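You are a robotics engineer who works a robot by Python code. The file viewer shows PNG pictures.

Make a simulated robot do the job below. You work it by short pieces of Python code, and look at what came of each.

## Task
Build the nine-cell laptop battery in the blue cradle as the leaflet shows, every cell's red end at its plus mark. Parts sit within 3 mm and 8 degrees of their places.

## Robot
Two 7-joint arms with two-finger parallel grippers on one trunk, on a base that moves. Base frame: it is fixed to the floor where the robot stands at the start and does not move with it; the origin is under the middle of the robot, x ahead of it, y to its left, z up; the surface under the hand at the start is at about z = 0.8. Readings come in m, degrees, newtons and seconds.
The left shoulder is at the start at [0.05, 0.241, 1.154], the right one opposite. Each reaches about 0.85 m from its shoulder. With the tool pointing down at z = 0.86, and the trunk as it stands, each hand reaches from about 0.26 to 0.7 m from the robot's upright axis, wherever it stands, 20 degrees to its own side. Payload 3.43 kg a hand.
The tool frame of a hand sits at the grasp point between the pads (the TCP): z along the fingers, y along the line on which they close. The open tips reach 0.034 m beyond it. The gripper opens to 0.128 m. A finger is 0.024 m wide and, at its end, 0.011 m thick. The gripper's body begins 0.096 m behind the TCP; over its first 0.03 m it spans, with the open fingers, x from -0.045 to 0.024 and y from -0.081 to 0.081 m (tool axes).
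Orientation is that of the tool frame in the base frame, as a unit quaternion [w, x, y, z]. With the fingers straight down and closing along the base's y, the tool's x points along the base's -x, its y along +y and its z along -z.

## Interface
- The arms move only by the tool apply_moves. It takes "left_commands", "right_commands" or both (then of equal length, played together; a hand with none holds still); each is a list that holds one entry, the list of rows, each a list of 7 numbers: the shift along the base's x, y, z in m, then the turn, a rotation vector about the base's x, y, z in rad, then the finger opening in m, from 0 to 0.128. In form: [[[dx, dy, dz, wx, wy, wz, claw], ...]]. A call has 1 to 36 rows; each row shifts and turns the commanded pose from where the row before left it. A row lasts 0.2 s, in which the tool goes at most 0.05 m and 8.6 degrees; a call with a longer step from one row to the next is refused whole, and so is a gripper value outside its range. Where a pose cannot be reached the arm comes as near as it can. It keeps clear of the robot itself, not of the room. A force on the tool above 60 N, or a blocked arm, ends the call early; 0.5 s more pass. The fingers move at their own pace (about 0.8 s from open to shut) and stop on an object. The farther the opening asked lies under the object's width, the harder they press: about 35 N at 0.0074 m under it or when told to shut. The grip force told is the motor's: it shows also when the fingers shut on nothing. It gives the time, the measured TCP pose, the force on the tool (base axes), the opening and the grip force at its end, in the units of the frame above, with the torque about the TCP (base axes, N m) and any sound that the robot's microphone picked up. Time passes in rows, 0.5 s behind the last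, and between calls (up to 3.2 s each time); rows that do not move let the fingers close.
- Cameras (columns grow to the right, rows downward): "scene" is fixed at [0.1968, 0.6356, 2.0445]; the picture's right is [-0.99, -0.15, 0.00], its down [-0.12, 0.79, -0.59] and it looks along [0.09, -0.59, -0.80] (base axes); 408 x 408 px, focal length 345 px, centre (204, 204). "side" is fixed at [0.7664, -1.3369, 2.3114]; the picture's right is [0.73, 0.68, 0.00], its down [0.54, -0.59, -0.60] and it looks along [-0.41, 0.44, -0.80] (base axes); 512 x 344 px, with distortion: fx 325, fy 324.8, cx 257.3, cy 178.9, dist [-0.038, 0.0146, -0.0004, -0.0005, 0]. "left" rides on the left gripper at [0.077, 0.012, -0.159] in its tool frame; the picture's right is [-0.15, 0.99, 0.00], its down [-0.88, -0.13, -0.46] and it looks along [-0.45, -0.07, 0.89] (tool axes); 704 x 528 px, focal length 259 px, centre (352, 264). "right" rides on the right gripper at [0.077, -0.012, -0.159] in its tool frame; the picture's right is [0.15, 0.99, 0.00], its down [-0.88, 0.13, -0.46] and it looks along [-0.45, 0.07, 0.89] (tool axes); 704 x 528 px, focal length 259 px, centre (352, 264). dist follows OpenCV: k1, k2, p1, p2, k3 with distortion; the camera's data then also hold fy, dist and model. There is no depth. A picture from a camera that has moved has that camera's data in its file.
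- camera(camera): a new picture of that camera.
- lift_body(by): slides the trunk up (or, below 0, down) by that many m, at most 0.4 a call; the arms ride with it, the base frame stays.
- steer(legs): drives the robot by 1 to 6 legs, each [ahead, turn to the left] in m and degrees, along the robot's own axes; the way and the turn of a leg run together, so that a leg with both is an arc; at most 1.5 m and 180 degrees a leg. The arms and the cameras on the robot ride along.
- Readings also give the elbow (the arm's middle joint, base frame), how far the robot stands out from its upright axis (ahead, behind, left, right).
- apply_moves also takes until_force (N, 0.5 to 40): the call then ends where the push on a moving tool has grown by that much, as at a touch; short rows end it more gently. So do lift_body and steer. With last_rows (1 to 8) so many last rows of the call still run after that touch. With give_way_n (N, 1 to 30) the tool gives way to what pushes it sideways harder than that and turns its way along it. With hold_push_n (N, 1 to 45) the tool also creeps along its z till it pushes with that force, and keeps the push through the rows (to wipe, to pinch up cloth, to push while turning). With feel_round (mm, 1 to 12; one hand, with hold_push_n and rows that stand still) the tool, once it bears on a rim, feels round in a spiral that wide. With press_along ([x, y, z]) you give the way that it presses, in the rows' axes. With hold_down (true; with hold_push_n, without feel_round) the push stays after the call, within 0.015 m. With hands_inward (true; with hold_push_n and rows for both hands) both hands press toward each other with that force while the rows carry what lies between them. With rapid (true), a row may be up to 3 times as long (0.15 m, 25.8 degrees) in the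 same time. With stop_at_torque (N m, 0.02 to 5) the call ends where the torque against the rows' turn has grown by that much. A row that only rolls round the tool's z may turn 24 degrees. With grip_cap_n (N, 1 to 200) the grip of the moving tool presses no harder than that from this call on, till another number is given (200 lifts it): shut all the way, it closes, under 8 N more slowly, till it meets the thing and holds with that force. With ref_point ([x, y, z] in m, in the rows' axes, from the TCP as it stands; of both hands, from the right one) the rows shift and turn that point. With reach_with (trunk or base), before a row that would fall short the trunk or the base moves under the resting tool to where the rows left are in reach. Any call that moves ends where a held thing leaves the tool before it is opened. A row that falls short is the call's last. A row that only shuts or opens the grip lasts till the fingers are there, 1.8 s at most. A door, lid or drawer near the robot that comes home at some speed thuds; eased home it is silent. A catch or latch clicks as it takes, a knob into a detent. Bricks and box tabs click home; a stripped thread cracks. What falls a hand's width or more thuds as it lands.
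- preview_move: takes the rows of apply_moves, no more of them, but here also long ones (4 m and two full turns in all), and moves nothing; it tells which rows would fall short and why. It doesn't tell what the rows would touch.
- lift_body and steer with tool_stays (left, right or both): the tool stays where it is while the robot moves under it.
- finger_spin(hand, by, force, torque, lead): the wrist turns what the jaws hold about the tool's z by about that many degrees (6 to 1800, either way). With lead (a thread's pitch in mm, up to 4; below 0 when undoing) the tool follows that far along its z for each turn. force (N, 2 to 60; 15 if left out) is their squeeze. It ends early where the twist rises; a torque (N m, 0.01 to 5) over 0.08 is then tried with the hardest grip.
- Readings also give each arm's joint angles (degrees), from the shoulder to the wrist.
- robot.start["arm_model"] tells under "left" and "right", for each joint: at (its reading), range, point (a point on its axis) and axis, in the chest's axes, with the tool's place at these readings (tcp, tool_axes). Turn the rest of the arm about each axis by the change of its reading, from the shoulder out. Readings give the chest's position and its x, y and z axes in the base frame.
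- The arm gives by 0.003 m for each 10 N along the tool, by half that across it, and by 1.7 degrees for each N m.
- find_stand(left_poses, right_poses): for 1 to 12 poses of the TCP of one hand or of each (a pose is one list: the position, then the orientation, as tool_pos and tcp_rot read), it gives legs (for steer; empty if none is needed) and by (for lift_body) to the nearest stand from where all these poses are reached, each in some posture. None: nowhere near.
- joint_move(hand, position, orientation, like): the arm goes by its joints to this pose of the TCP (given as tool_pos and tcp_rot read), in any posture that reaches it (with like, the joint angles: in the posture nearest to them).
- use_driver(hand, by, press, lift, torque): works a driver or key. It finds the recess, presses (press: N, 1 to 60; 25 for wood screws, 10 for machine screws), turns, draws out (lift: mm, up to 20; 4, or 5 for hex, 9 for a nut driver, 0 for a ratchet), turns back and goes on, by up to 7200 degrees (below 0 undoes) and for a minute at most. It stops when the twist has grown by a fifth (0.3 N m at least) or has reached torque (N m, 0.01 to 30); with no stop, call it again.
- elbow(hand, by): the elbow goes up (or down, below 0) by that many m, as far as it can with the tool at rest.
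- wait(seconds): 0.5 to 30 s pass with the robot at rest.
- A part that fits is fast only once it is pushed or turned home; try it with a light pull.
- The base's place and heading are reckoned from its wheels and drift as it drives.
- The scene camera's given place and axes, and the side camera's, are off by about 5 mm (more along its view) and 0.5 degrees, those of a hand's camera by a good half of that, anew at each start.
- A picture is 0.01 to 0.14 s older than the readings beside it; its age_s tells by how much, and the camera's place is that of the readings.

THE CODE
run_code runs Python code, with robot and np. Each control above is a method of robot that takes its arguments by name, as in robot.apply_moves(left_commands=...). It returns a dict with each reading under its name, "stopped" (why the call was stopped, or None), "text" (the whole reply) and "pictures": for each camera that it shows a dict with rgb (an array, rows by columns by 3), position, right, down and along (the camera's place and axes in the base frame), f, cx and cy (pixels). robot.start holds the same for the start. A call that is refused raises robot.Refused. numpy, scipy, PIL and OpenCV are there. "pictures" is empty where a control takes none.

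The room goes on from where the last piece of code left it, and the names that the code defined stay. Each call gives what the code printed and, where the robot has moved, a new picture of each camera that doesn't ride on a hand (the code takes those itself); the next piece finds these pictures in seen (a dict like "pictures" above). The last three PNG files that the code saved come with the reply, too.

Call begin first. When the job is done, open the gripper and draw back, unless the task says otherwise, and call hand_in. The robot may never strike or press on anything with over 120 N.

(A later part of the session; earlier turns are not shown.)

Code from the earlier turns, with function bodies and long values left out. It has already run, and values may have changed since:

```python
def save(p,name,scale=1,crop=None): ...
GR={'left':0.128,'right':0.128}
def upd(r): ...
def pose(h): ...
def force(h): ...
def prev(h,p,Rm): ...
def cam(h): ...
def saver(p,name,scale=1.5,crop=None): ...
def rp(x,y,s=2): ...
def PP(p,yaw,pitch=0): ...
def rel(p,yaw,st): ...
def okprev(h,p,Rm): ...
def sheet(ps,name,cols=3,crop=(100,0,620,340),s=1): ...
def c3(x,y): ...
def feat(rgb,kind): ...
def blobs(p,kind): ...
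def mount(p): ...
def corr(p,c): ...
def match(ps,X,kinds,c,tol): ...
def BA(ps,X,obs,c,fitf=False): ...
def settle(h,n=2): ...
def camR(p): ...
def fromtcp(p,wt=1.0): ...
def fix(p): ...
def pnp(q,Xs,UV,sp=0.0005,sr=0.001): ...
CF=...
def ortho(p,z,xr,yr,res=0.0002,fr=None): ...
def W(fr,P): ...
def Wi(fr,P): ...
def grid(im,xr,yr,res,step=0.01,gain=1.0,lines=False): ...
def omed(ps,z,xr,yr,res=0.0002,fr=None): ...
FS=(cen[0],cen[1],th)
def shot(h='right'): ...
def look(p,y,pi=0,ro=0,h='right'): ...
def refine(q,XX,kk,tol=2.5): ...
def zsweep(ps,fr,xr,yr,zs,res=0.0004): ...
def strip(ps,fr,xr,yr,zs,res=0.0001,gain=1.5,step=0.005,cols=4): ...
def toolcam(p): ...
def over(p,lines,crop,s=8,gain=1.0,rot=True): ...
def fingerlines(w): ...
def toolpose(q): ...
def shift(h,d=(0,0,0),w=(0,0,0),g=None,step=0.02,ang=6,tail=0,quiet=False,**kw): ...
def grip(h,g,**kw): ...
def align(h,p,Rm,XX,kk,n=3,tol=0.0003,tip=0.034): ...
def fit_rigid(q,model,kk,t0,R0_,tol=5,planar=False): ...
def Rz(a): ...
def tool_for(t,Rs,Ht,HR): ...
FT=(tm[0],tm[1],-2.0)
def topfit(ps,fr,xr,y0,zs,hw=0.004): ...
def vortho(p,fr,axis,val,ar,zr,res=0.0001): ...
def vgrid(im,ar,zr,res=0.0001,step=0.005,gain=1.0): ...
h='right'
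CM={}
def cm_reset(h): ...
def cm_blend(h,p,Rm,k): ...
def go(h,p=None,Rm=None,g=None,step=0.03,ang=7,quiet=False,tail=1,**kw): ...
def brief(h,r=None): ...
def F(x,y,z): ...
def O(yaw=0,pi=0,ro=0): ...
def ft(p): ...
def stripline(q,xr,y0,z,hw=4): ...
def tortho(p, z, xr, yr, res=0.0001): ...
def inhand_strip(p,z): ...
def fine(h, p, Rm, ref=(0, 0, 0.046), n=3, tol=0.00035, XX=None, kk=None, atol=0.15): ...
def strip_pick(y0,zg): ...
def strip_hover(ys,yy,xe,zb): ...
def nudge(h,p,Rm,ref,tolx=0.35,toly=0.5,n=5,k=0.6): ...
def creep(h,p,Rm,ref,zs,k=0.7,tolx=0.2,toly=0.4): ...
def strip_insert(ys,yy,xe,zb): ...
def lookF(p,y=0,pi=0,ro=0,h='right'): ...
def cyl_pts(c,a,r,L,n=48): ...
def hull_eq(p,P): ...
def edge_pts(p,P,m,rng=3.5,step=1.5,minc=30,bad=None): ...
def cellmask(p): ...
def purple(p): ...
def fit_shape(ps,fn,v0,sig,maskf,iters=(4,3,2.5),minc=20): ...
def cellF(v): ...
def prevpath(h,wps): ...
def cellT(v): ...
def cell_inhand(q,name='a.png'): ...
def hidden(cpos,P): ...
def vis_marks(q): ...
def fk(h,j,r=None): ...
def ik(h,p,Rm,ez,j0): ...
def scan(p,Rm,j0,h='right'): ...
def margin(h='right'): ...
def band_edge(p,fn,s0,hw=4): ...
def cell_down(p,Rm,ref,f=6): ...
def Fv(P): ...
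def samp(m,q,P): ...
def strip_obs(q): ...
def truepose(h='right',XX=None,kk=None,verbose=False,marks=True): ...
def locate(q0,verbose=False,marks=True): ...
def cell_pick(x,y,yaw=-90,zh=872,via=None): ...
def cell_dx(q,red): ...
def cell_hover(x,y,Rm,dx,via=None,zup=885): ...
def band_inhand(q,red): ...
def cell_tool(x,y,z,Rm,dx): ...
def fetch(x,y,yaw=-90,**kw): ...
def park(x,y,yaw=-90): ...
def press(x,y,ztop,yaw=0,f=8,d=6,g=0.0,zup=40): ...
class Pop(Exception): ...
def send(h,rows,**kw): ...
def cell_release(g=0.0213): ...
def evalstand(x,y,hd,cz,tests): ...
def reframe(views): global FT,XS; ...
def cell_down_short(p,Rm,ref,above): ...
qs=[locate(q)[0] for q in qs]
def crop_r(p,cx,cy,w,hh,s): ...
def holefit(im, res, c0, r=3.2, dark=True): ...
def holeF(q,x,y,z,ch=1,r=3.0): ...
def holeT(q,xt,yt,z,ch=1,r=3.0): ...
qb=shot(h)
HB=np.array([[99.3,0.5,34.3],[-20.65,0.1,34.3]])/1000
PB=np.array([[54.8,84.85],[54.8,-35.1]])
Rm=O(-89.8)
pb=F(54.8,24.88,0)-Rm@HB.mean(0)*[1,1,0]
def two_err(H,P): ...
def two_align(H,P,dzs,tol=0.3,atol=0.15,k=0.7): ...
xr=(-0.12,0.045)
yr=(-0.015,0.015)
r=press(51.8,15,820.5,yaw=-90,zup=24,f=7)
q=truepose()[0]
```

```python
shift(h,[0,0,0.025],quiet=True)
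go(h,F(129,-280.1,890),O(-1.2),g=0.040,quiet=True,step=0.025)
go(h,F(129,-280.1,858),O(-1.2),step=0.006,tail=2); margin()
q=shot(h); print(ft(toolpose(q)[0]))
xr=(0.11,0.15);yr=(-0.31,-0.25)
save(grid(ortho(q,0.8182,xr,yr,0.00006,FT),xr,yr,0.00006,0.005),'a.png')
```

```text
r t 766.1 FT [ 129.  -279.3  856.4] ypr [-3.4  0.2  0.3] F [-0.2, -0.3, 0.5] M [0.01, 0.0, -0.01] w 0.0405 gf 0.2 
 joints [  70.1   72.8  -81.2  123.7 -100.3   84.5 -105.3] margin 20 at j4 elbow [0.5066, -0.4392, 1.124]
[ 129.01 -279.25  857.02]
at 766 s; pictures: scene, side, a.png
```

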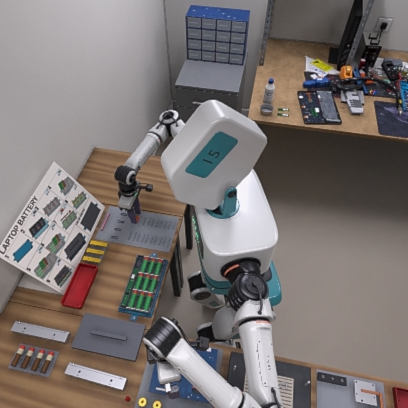

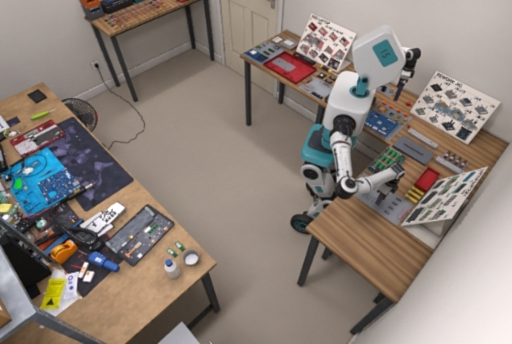

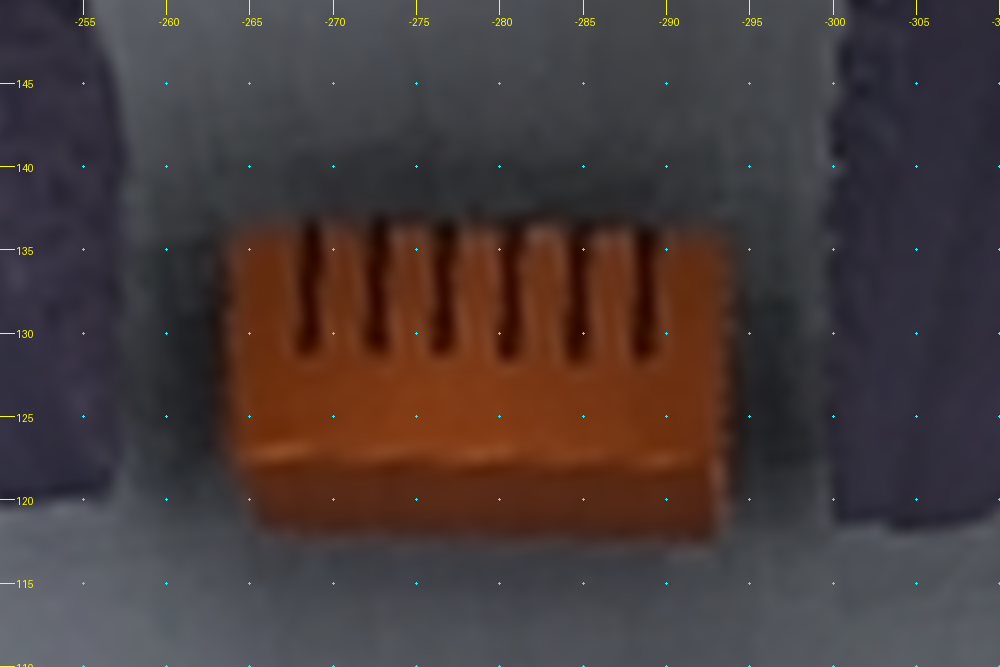

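```python
shift(h,Rz(FT[2])@np.array([0.0002,0.0004,-0.007]),step=0.003,tail=2,quiet=True)
z=(ft(toolpose(shot(h))[0])[2]+CM[h][0][2]*1000)/2
shift(h,[0,0,(847.2-z)/1000],step=0.001,tail=2)
ptg=ft(toolpose(shot(h))[0]); print(ptg)
grip(h,0.0,grip_cap_n=25)
shift(h,[0,0,0.012],step=0.003,quiet=True); shift(h,[0,0,0.03],step=0.01,tail=2)
q=shot(h); qc=q
xr=(-0.02,0.02);yr=(-0.025,0.025)
zt=(ptg[2]-818.2)/1000
save(np.hstack([grid(tortho(q,zz,xr,yr,0.00007),xr,yr,0.00007,0.002,1.4) for zz in (zt,zt+0.016)]),'a.png')
```

```text
r t 768.3 FT [ 130.3 -279.7  848.2] ypr [-3.4  0.1  0.3] F [0.6, 0.5, -0.1] M [0.01, -0.01, 0.0] w 0.0405 gf 0.0 
[ 129.99 -279.45  847.94]
r t 769.7 FT [ 130.2 -279.8  848.2] ypr [-3.4  0.1  0.2] F [-0.7, -0.8, 0.6] M [-0.02, 0.0, 0.01] w 0.029 gf 21.0 
r t 771.9 FT [ 129.9 -279.7  889.4] ypr [-3.4  0.1  0.2] F [-0.3, 0.8, 0.1] M [0.0, 0.03, -0.04] w 0.029 gf 21.6
at 772 s; pictures: scene, side, a.png
```

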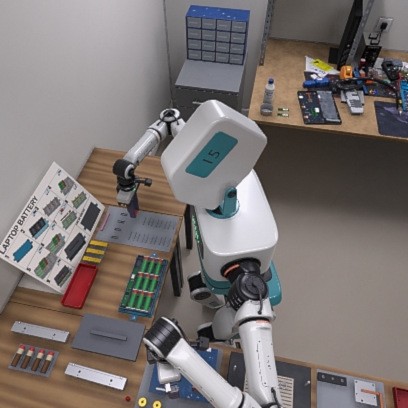

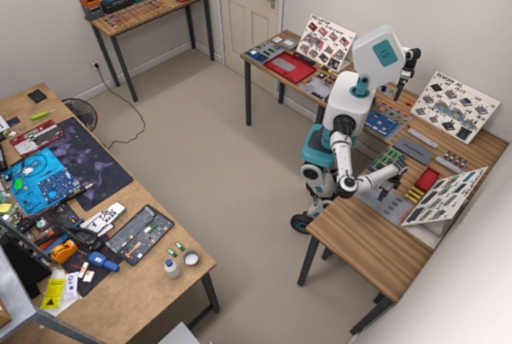

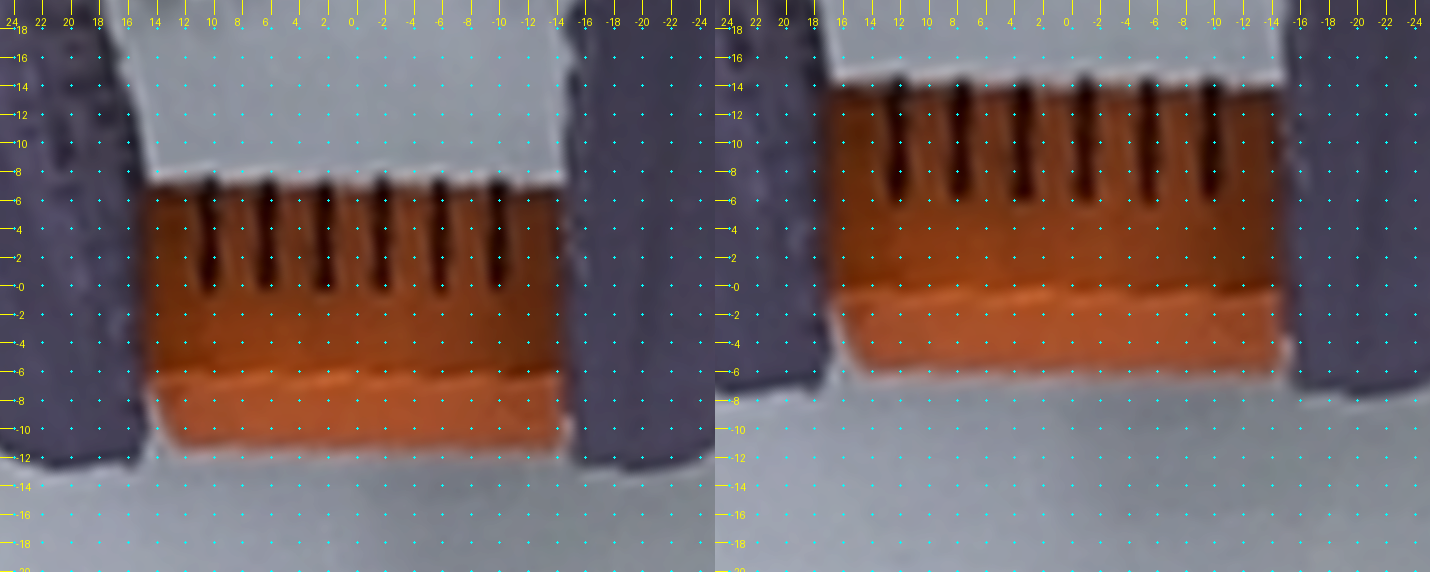

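```python
zs=np.arange(0.804,0.812,0.0005)
GG=[p for p in CF if np.linalg.norm((p['position']-W(FS,[0.054,-0.08,0]))[:2])<0.17]; print(len(GG))
print(zsweep(GG,FS,(0.043,0.050),(-0.076,-0.061),zs),zsweep(GG,FS,(0.048,0.060),(-0.067,-0.060),zs))
xr=(0.040,0.068);yr=(-0.102,-0.057)
ims=[]
for i in (0,7,9,8,12,22):
    ims.append(grid(ortho(CF[i],0.8072,xr,yr,0.0001,FS),xr,yr,0.0001,0.002,2.2)[:280,:450]); print(i,np.round(Wi(FS,CF[i]['position'])*1000))
save(np.vstack([np.hstack(ims[:3]),np.hstack(ims[3:])]),'a.png',1.15)
```

```text
16
(np.float64(0.804), array([5.9, 6. , 6.2, 6.4, 6.5, 6.7, 6.9, 7.1, 7.2, 7.4, 7.5, 7.6, 7.6, 7.6, 7.6, 7.5, 7.4], dtype=float32)) (np.float64(0.804), array([7.5, 7.6, 7.7, 7.8, 7.9, 7.9, 7.9, 7.9, 7.9, 8. , 8. , 8.1, 8.1, 8. , 8. , 7.9, 7.8], dtype=float32))
0 [ -41.  -13. 1047.]
7 [  44.   17. 1057.]
9 [  19.  -41. 1056.]
8 [  45.  -21. 1085.]
12 [  40.    7. 1106.]
22 [  20.  -81. 1076.]
at 772 s; pictures: a.png
```

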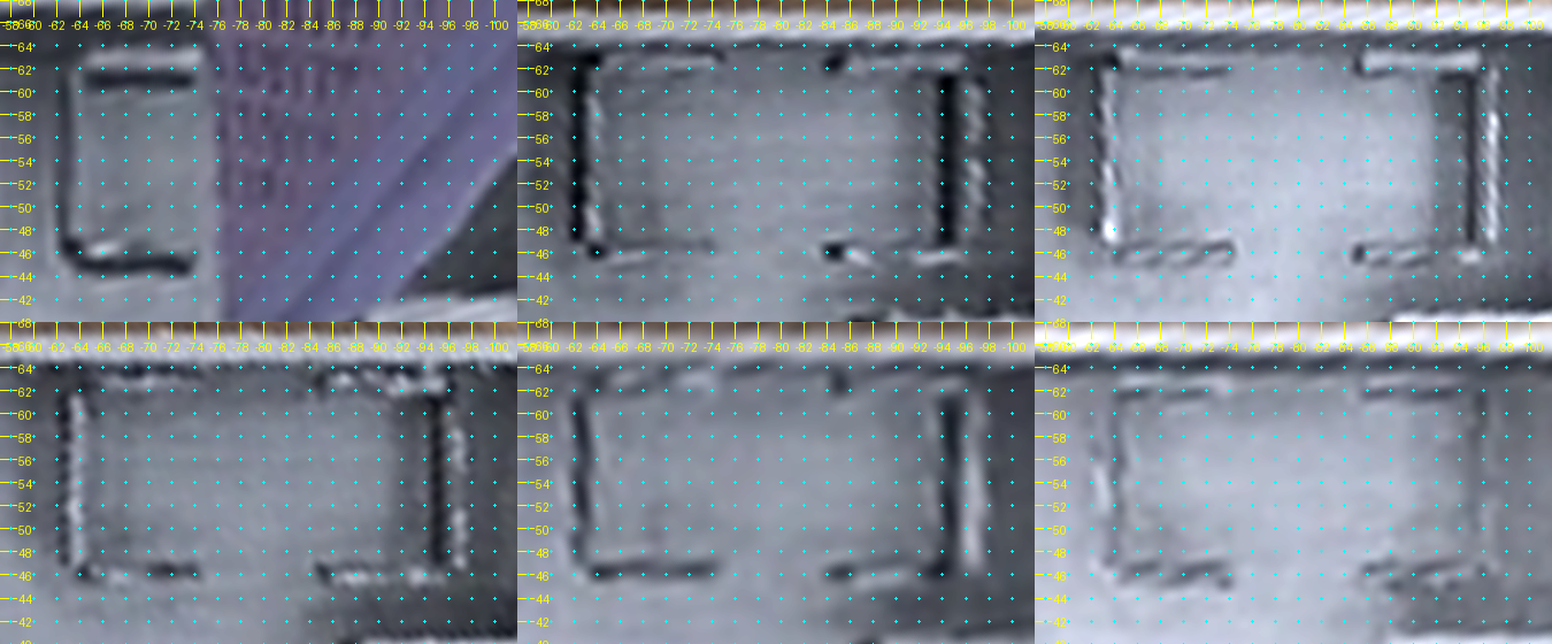

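```python
ref=np.array([-0.3,0.2,45.2])/1000; Rm=O(0); p=F(54.35,-80,0)-Rm@ref*[1,1,0]
go(h,p+[0,0,0.89],Rm,quiet=True,step=0.02)
go(h,p+[0,0,0.873],Rm,quiet=True,step=0.005,tail=2); margin()
q,e=creep(h,p,Rm,ref,[869,866,863.5],tolx=0.25,toly=0.4)
ok=nudge(h,p,Rm,ref,tolx=0.3,toly=0.45)
saver(q,'a.png',7,(270,160,450,300))
if ok:
    r=shift(h,[0,0,-0.0105],step=0.001,until_force=6)
    q,pt,Rt,m=truepose(); print(ft(pt+Rt@ref),m)
    saver(q,'b.png',7,(270,160,450,300))
```

```text
joints [  76.5   33.   -85.3  117.6 -101.1   92.7  -73.7] margin 22 at j6 elbow [0.6042, -0.2534, 1.0973]
 z 872.9 err [-0.25 -0.38] deg [-0.06 -0.11 -0.02] marks (0, 26) F [-0.3  0.5  0.5]
 z 868.6 err [-0.21 -0.34] deg [-0.05 -0.11  0.02] marks (0, 28) F [ 0.3 -1.  -0.2]
 z 866.4 err [-0.25 -0.41] deg [-0.11 -0.1   0.03] marks (0, 27) F [-0.2 -0.1  0.4]
 z 863.3 err [-0.25 -0.47] deg [-0.1  -0.1   0.01] marks (0, 25) F [ 0.  -0.5 -1.1]
 z 863.3 err [-0.24 -0.48] deg [-0.1  -0.1   0.01] marks (0, 25) F [ 0.  -0.5 -1.1]
 z 863.1 err [-0.43  0.49] deg [-0.15 -0.11  0.  ] marks (0, 26) F [ 0.6  0.4 -0.1]
 z 863.4 err [0.49 0.71] deg [-0.13 -0.09  0.03] marks (0, 28) F [0.5 0.1 0.2]
 z 863.2 err [-0.27 -0.49] deg [-0.14 -0.11 -0.01] marks (0, 28) F [0.7 0.2 0.6]
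 z 863.2 err [-0.34 -0.47] deg [-0.13 -0.1  -0.02] marks (0, 27) F [0.3 0.2 0.5]
 z 863.2 err [-0.33 -0.43] deg [-0.13 -0.1  -0.  ] marks (0, 28) F [ 0.  -0.4  1.2]
at 782 s; pictures: scene, side, a.png
```

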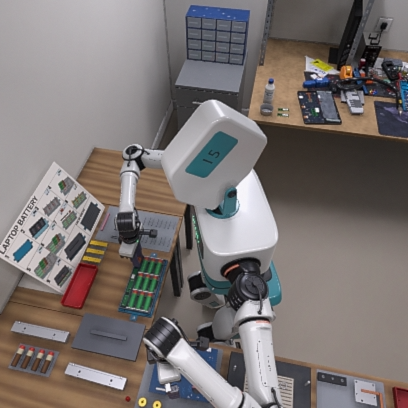

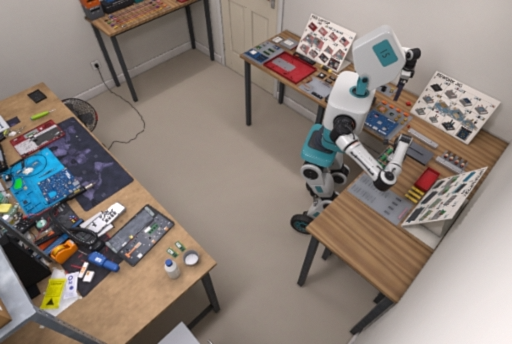

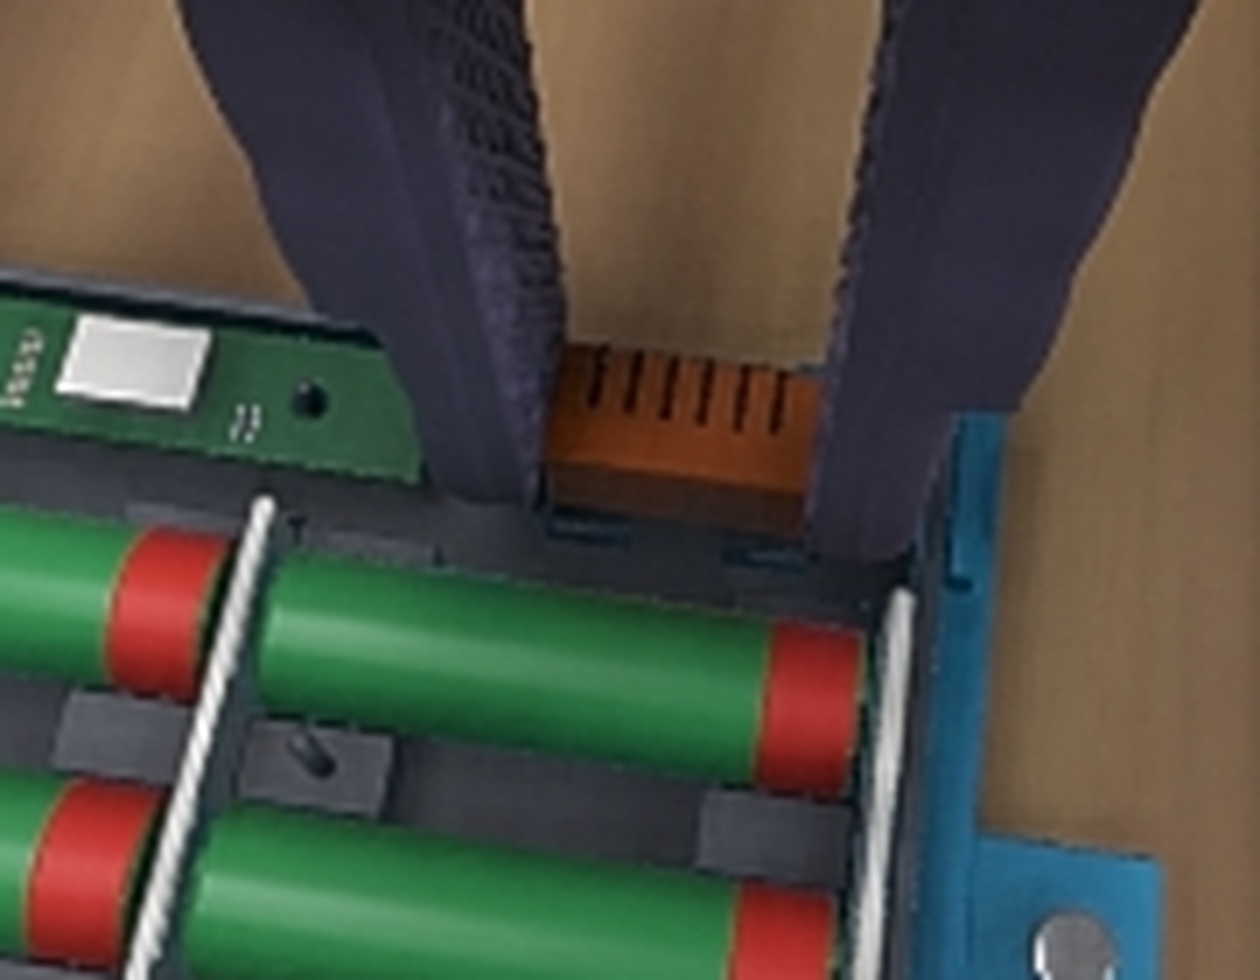

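```python
r=shift(h,[0,0,-0.0105],step=0.001,until_force=3.5)
q,pt,Rt,m=truepose(); print(ft(pt+Rt@ref),m)
saver(q,'b.png',7,(270,160,450,300))
```

```text
r t 783.6 FT [ 54.1 -78.9 858.9] ypr [-1.9  0.1  0.1] F [0.0, -0.1, 0.0] M [0.03, -0.03, 0.0] w 0.029 gf 21.1 STOP stopped in row 6 (right hand): the force on the tool changed by as much as was asked; the 
[ 54.34 -80.2  814.11] (0, 26)
at 784 s; pictures: scene, side, b.png
```

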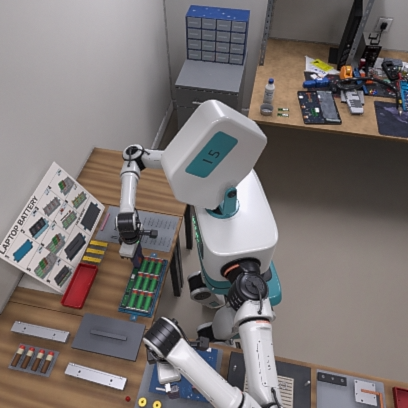

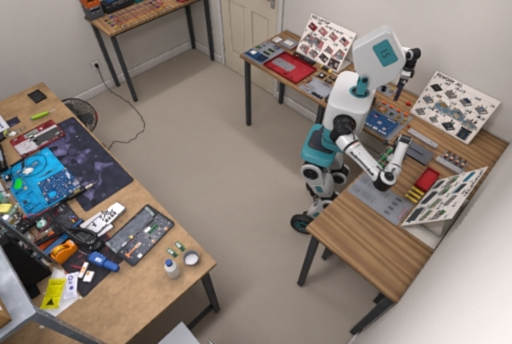

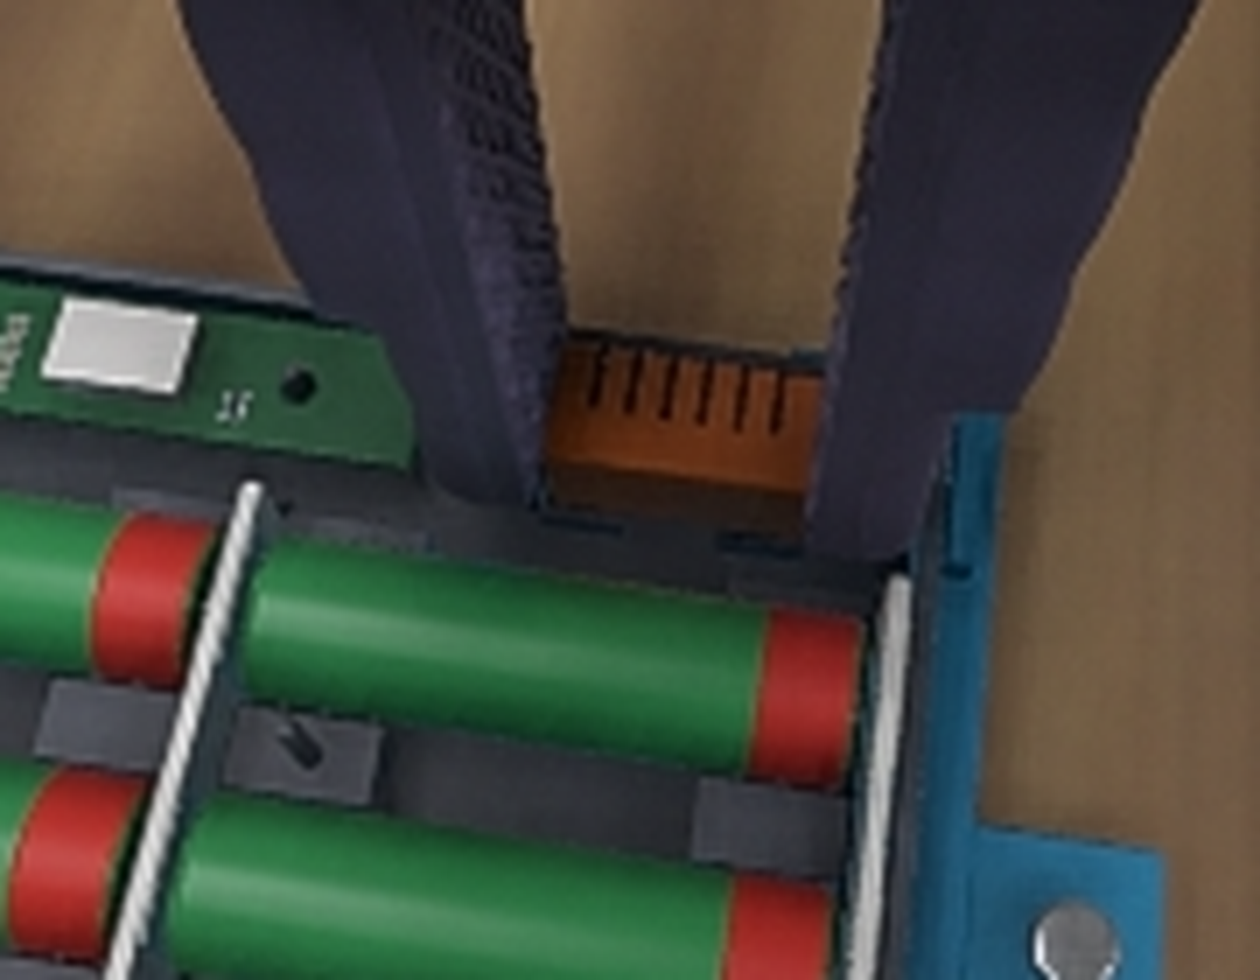

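```python
xr=(0.038,0.062);yr=(-0.102,-0.058)
save(np.vstack([grid(ortho(q,z,xr,yr,0.00004,FT),xr,yr,0.00004,0.002,2.2) for z in (0.8152,)]+[grid(ortho(qs[0],0.8152,xr,yr,0.00004,FT),xr,yr,0.00004,0.002,2.2)]),'a.png')
print(ft(q['position']),ft(qs[0]['position']))
```

```text
[ -19.26  -92.19 1015.22] [ -11.88  -72.42 1054.13]
at 784 s; pictures: a.png
```

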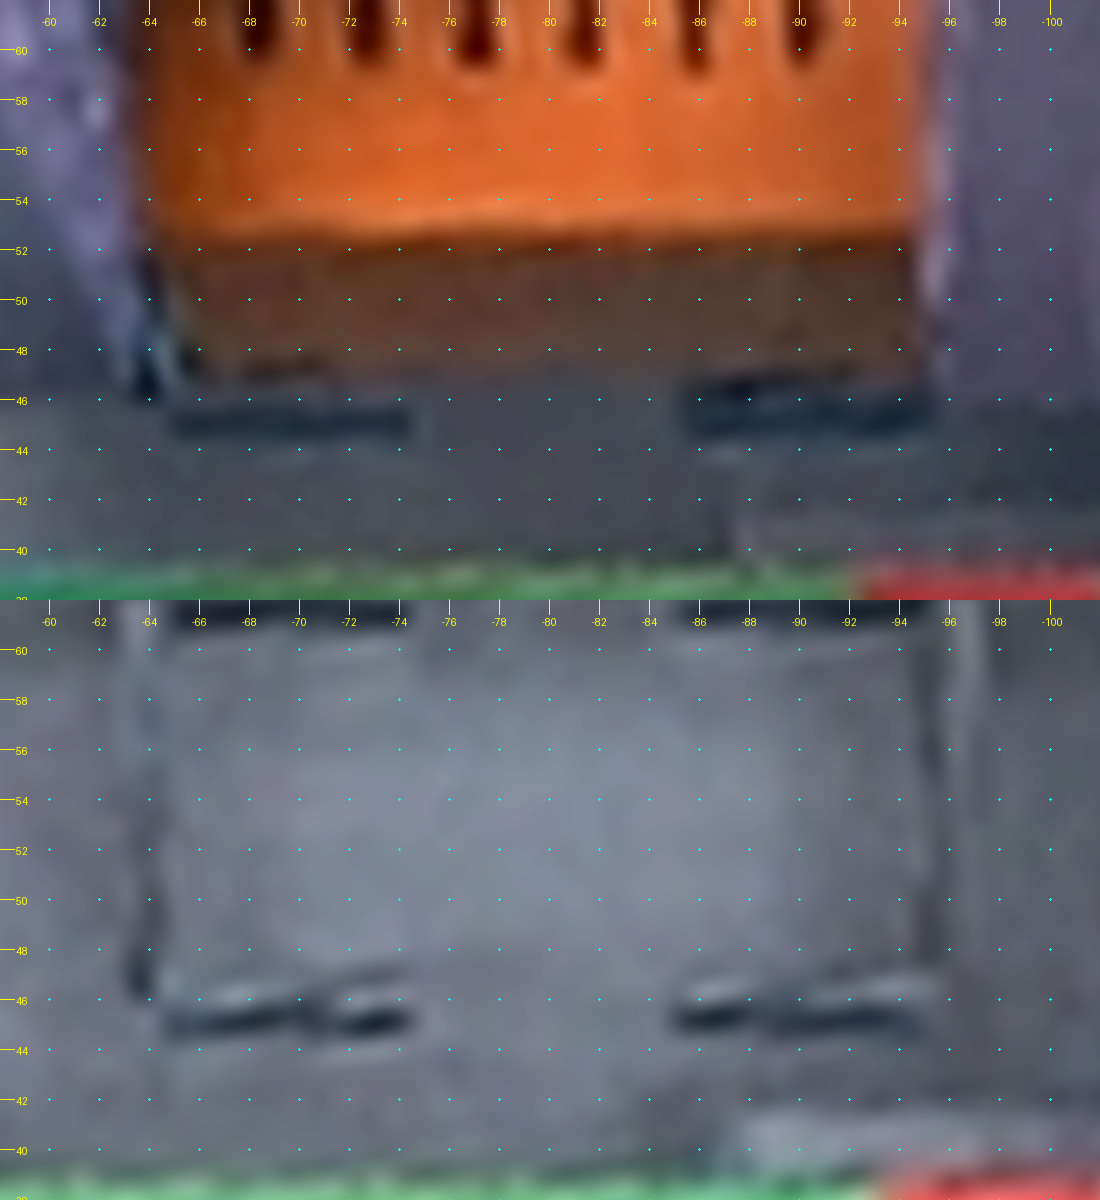

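```python
shift(h,Rz(FT[2])@np.array([0.0005,0,0.0018]),tail=2,blend=0,quiet=True)
p2=F(54.95,-80.1,0)-Rm@ref*[1,1,0]
nudge(h,p2,Rm,ref,tolx=0.3,toly=0.55,n=4)
r=shift(h,[0,0,-0.008],step=0.001,until_force=4)
q,pt,Rt,m=truepose(); print(ft(pt+Rt@ref),m)
```

```text
z 861.5 err [0.6  0.15] deg [-0.1  -0.11  0.03] marks (0, 26) F [ 0.2 -0.5  0. ]
 z 861.5 err [-0.45 -0.2 ] deg [-0.09 -0.14 -0.06] marks (0, 25) F [-0.1  0.4  0.6]
 z 861.6 err [0.43 0.09] deg [-0.08 -0.11  0.01] marks (0, 26) F [-0.1 -0.3 -0.2]
 z 861.5 err [-0.34 -0.16] deg [-0.08 -0.18 -0.02] marks (0, 25) F [-0.4 -1.2 -0.5]
 z 861.6 err [-0.56 -0.11] deg [-0.09 -0.11  0.  ] marks (0, 27) F [-0.4  1.5  0.2]
r t 789.0 FT [ 55.1 -79.9 855.8] ypr [-1.9  0.1 -0. ] F [-0.3, 1.1, 0.4] M [0.0, -0.02, -0.01] w 0.029 gf 20.9 STOP stopped in row 7 (right hand): the force on the tool changed by as much as was asked; the 
[ 55.23 -80.18 811.3 ] (0, 27)
at 789 s; pictures: scene, side
```

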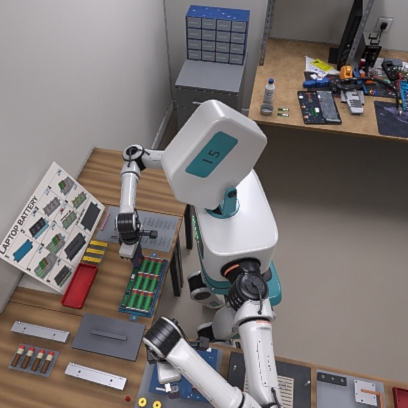

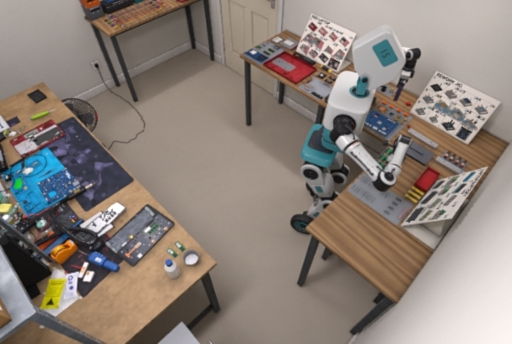

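```python
shift(h,[0,0,0.0005],quiet=True,blend=0)
grip(h,0.034); shift(h,[0,0,0.018],step=0.005,until_force=8)
r=press(54.5,-80,827.2,yaw=0,zup=14,f=7)
shift(h,[0,0,0.02],quiet=True); grip(h,0.1)
q=truepose()[0]
saver(q,'a.png',5,(220,60,520,300))
```

```text
r t 790.4 FT [ 55.  -80.1 856.1] ypr [-1.9  0.1 -0. ] F [0.0, -0.4, -0.2] M [0.03, 0.02, -0.03] w 0.0359 gf 0.2 
r t 791.8 FT [ 55.3 -81.2 874.2] ypr [-1.9  0.1  0.1] F [-0.2, 0.2, -0.1] M [0.0, -0.02, 0.01] w 0.034 gf 0.1 
r t 796.1 FT [ 54.3 -79.2 861.7] ypr [-1.9  0.1 -0. ] F [0.0, -0.2, 0.6] M [-0.02, -0.03, 0.0] w 0.0 gf 7.0 STOP stopped in row 9 (right hand): the force on the tool changed by as much as was asked; the 
   >> heard: snap
  touch z of tips 827.1 [ 54.62 -79.74] (0, 26)
r t 799.2 FT [ 55.3 -79.6 895. ] ypr [-1.9  0.1  0.1] F [0.0, 0.1, -0.1] M [-0.01, 0.05, -0.02] w 0.1001 gf 0.1
at 799 s; pictures: scene, side, a.png
```

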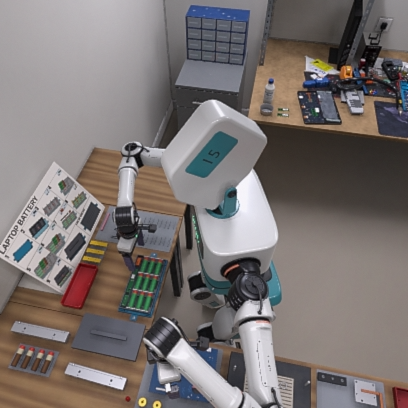

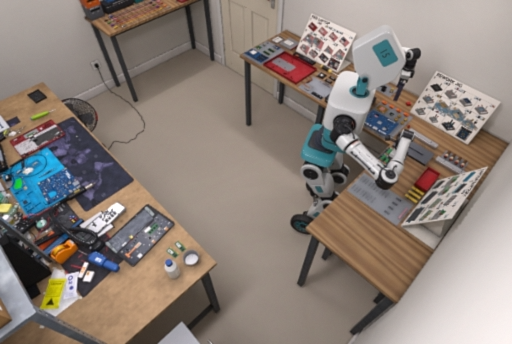

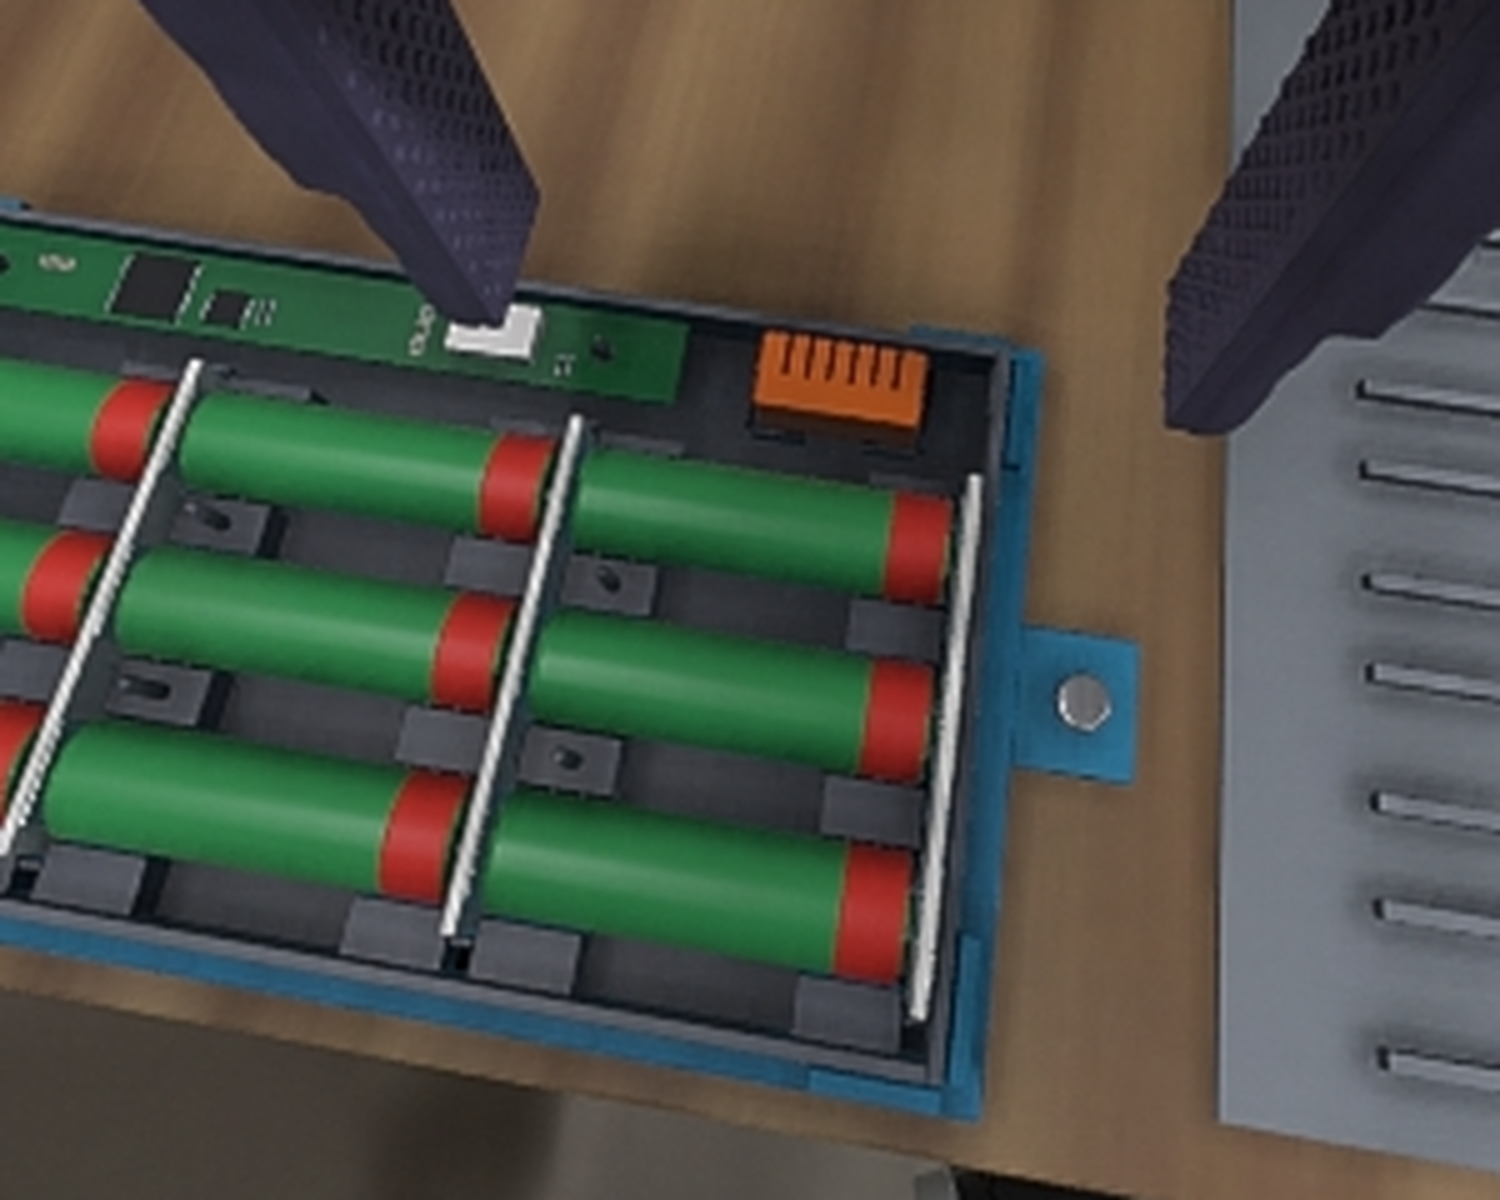

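```python
GR[h]=0.128
BV=[]
for p,y,pi,ro in [((230,-95,890),0,0,0),((235,-130,890),-45,0,0),((235,-150,890),-90,0,0),((190,-95,870),0,30,0),((235,-110,885),-90,25,0)]:
    q=lookF(p,y,pi,ro)
    if q: BV.append(q)
xr=(0.195,0.29);yr=(-0.16,-0.03)
save(grid(omed(BV,0.816,xr,yr,0.0001,FT),xr,yr,0.0001,0.005),'a.png')
saver(BV[3],'b.png',8,(270,180,430,320)); saver(BV[4],'c.png',6,(270,120,450,320))
for y0 in (-57.5,-94.7,-131.9):
    print(y0,np.round([[*holeF(q,x0,y0,816,0,3.2)[0],holeF(q,x0,y0,816,0,3.2)[1]] for x0 in (228.5,256.5) for q in BV[:3]],1).tolist())
```

```text
-57.5 [[227.3, -57.2, 3.7], [228.0, -56.3, 3.8], [228.9, -57.1, 3.9], [255.2, -57.2, 3.6], [255.9, -56.3, 3.8], [256.8, -57.2, 3.9]]
-94.7 [[227.3, -94.1, 3.8], [227.9, -93.4, 3.8], [228.8, -94.1, 3.8], [255.2, -94.2, 3.7], [255.9, -93.4, 3.8], [256.8, -94.1, 3.8]]
-131.9 [[227.4, -131.0, 3.7], [227.8, -130.4, 3.8], [228.8, -131.0, 3.7], [255.3, -131.0, 3.8], [255.9, -130.4, 3.7], [256.6, -131.1, 3.6]]
at 812 s; pictures: scene, side, a.png, b.png, c.png
```

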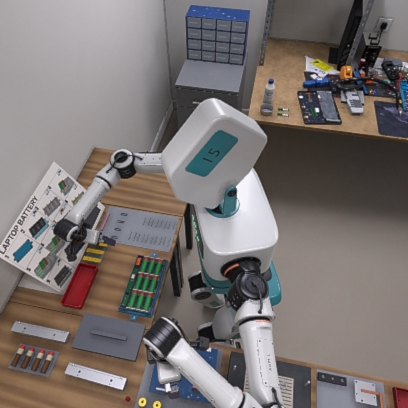

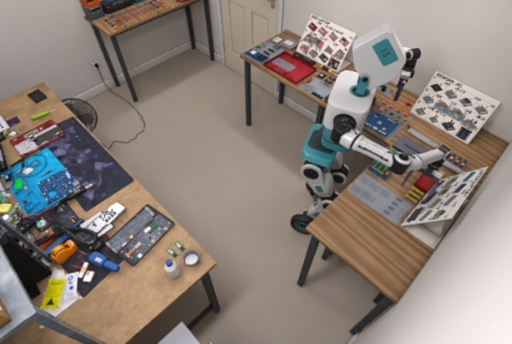

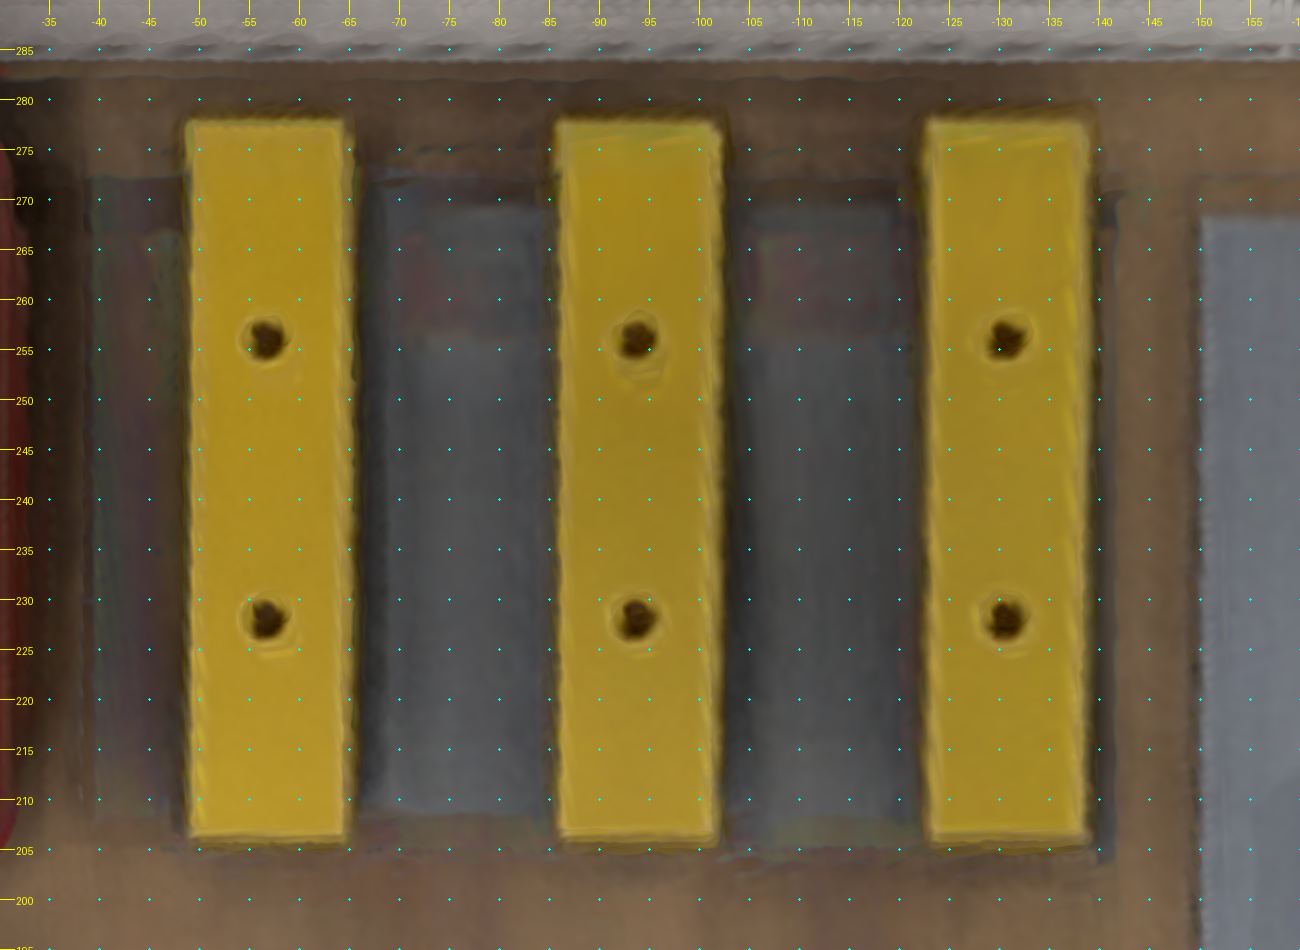

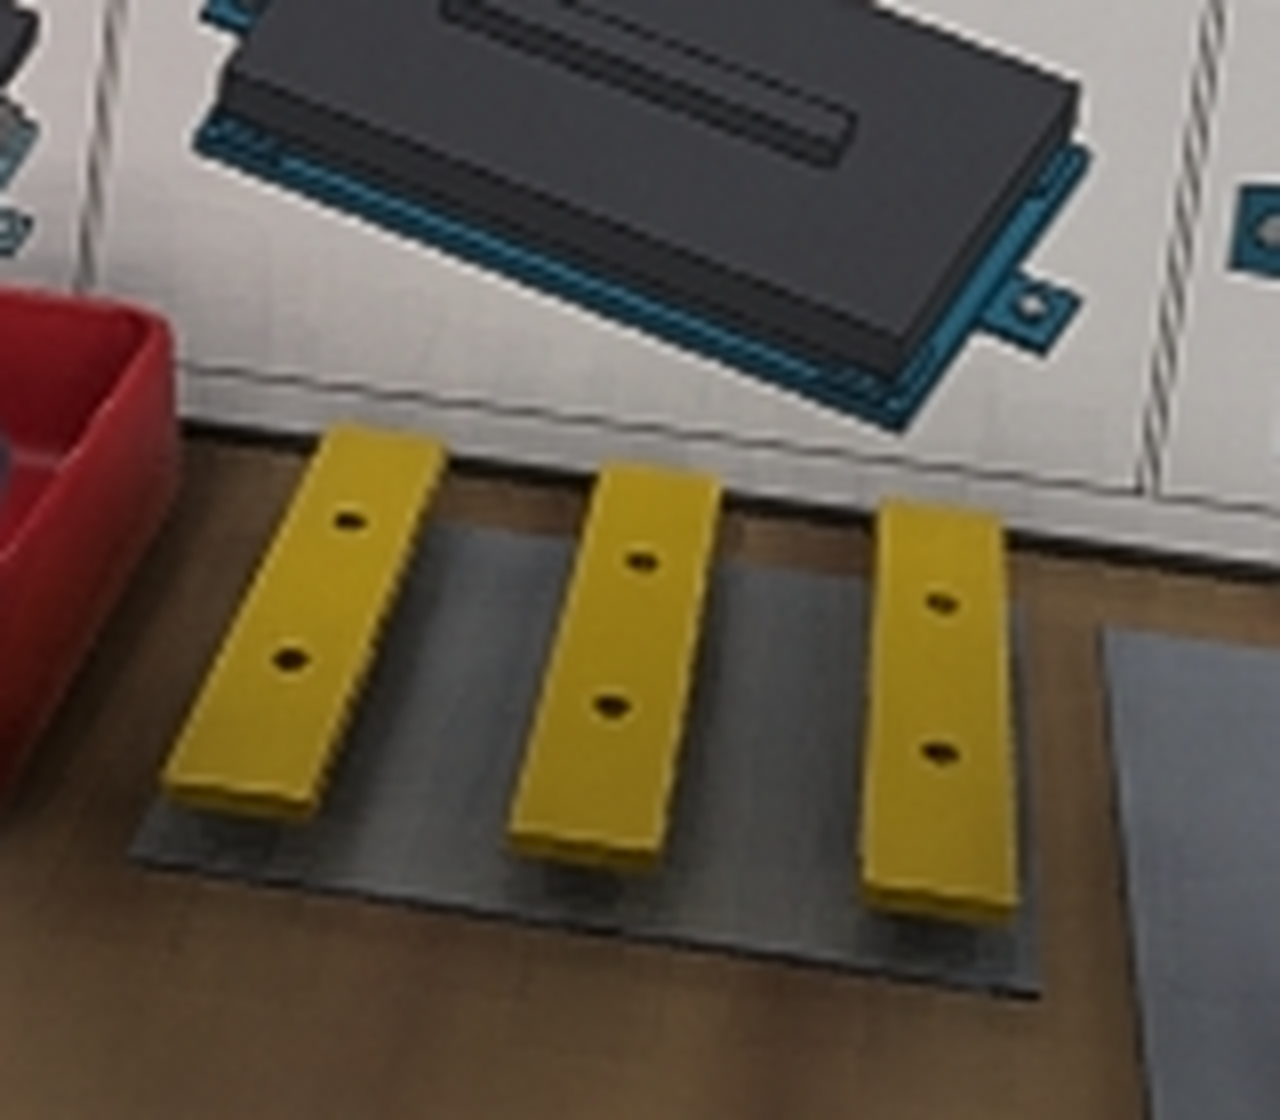

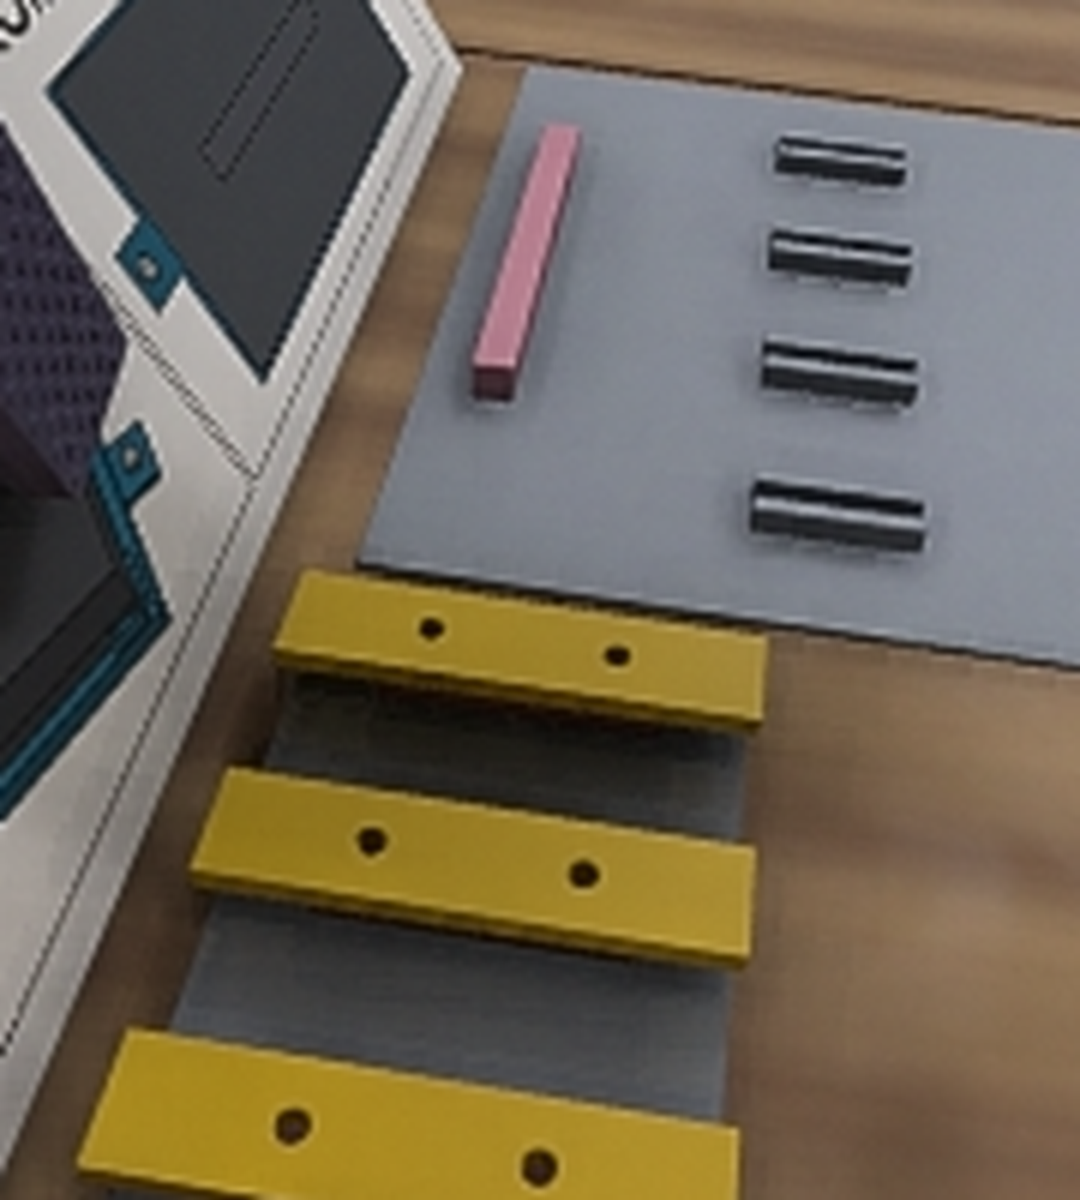

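```python
h='right'
print(ft(pose(h)[0]),GR)
go(h,F(200,-100,900),O(0),tail=2); margin()
q=shot(h); saver(q,'a.png',1.5)
```

```text
[ 234.52 -110.79  883.6 ] {'left': 0.128, 'right': 0.128}
r t 814.8 FT [ 200.  -101.3  898.7] ypr [-1.9  0.1 -0.2] F [0.7, -0.3, 0.5] M [-0.03, 0.01, 0.03] w 0.1279 gf 0.1 
 joints [  87.7   36.8  -91.7   93.4  -91.9   87.1 -101.1] margin 28 at j6 elbow [0.6077, -0.2737, 1.151]
at 815 s; pictures: scene, side, a.png
```

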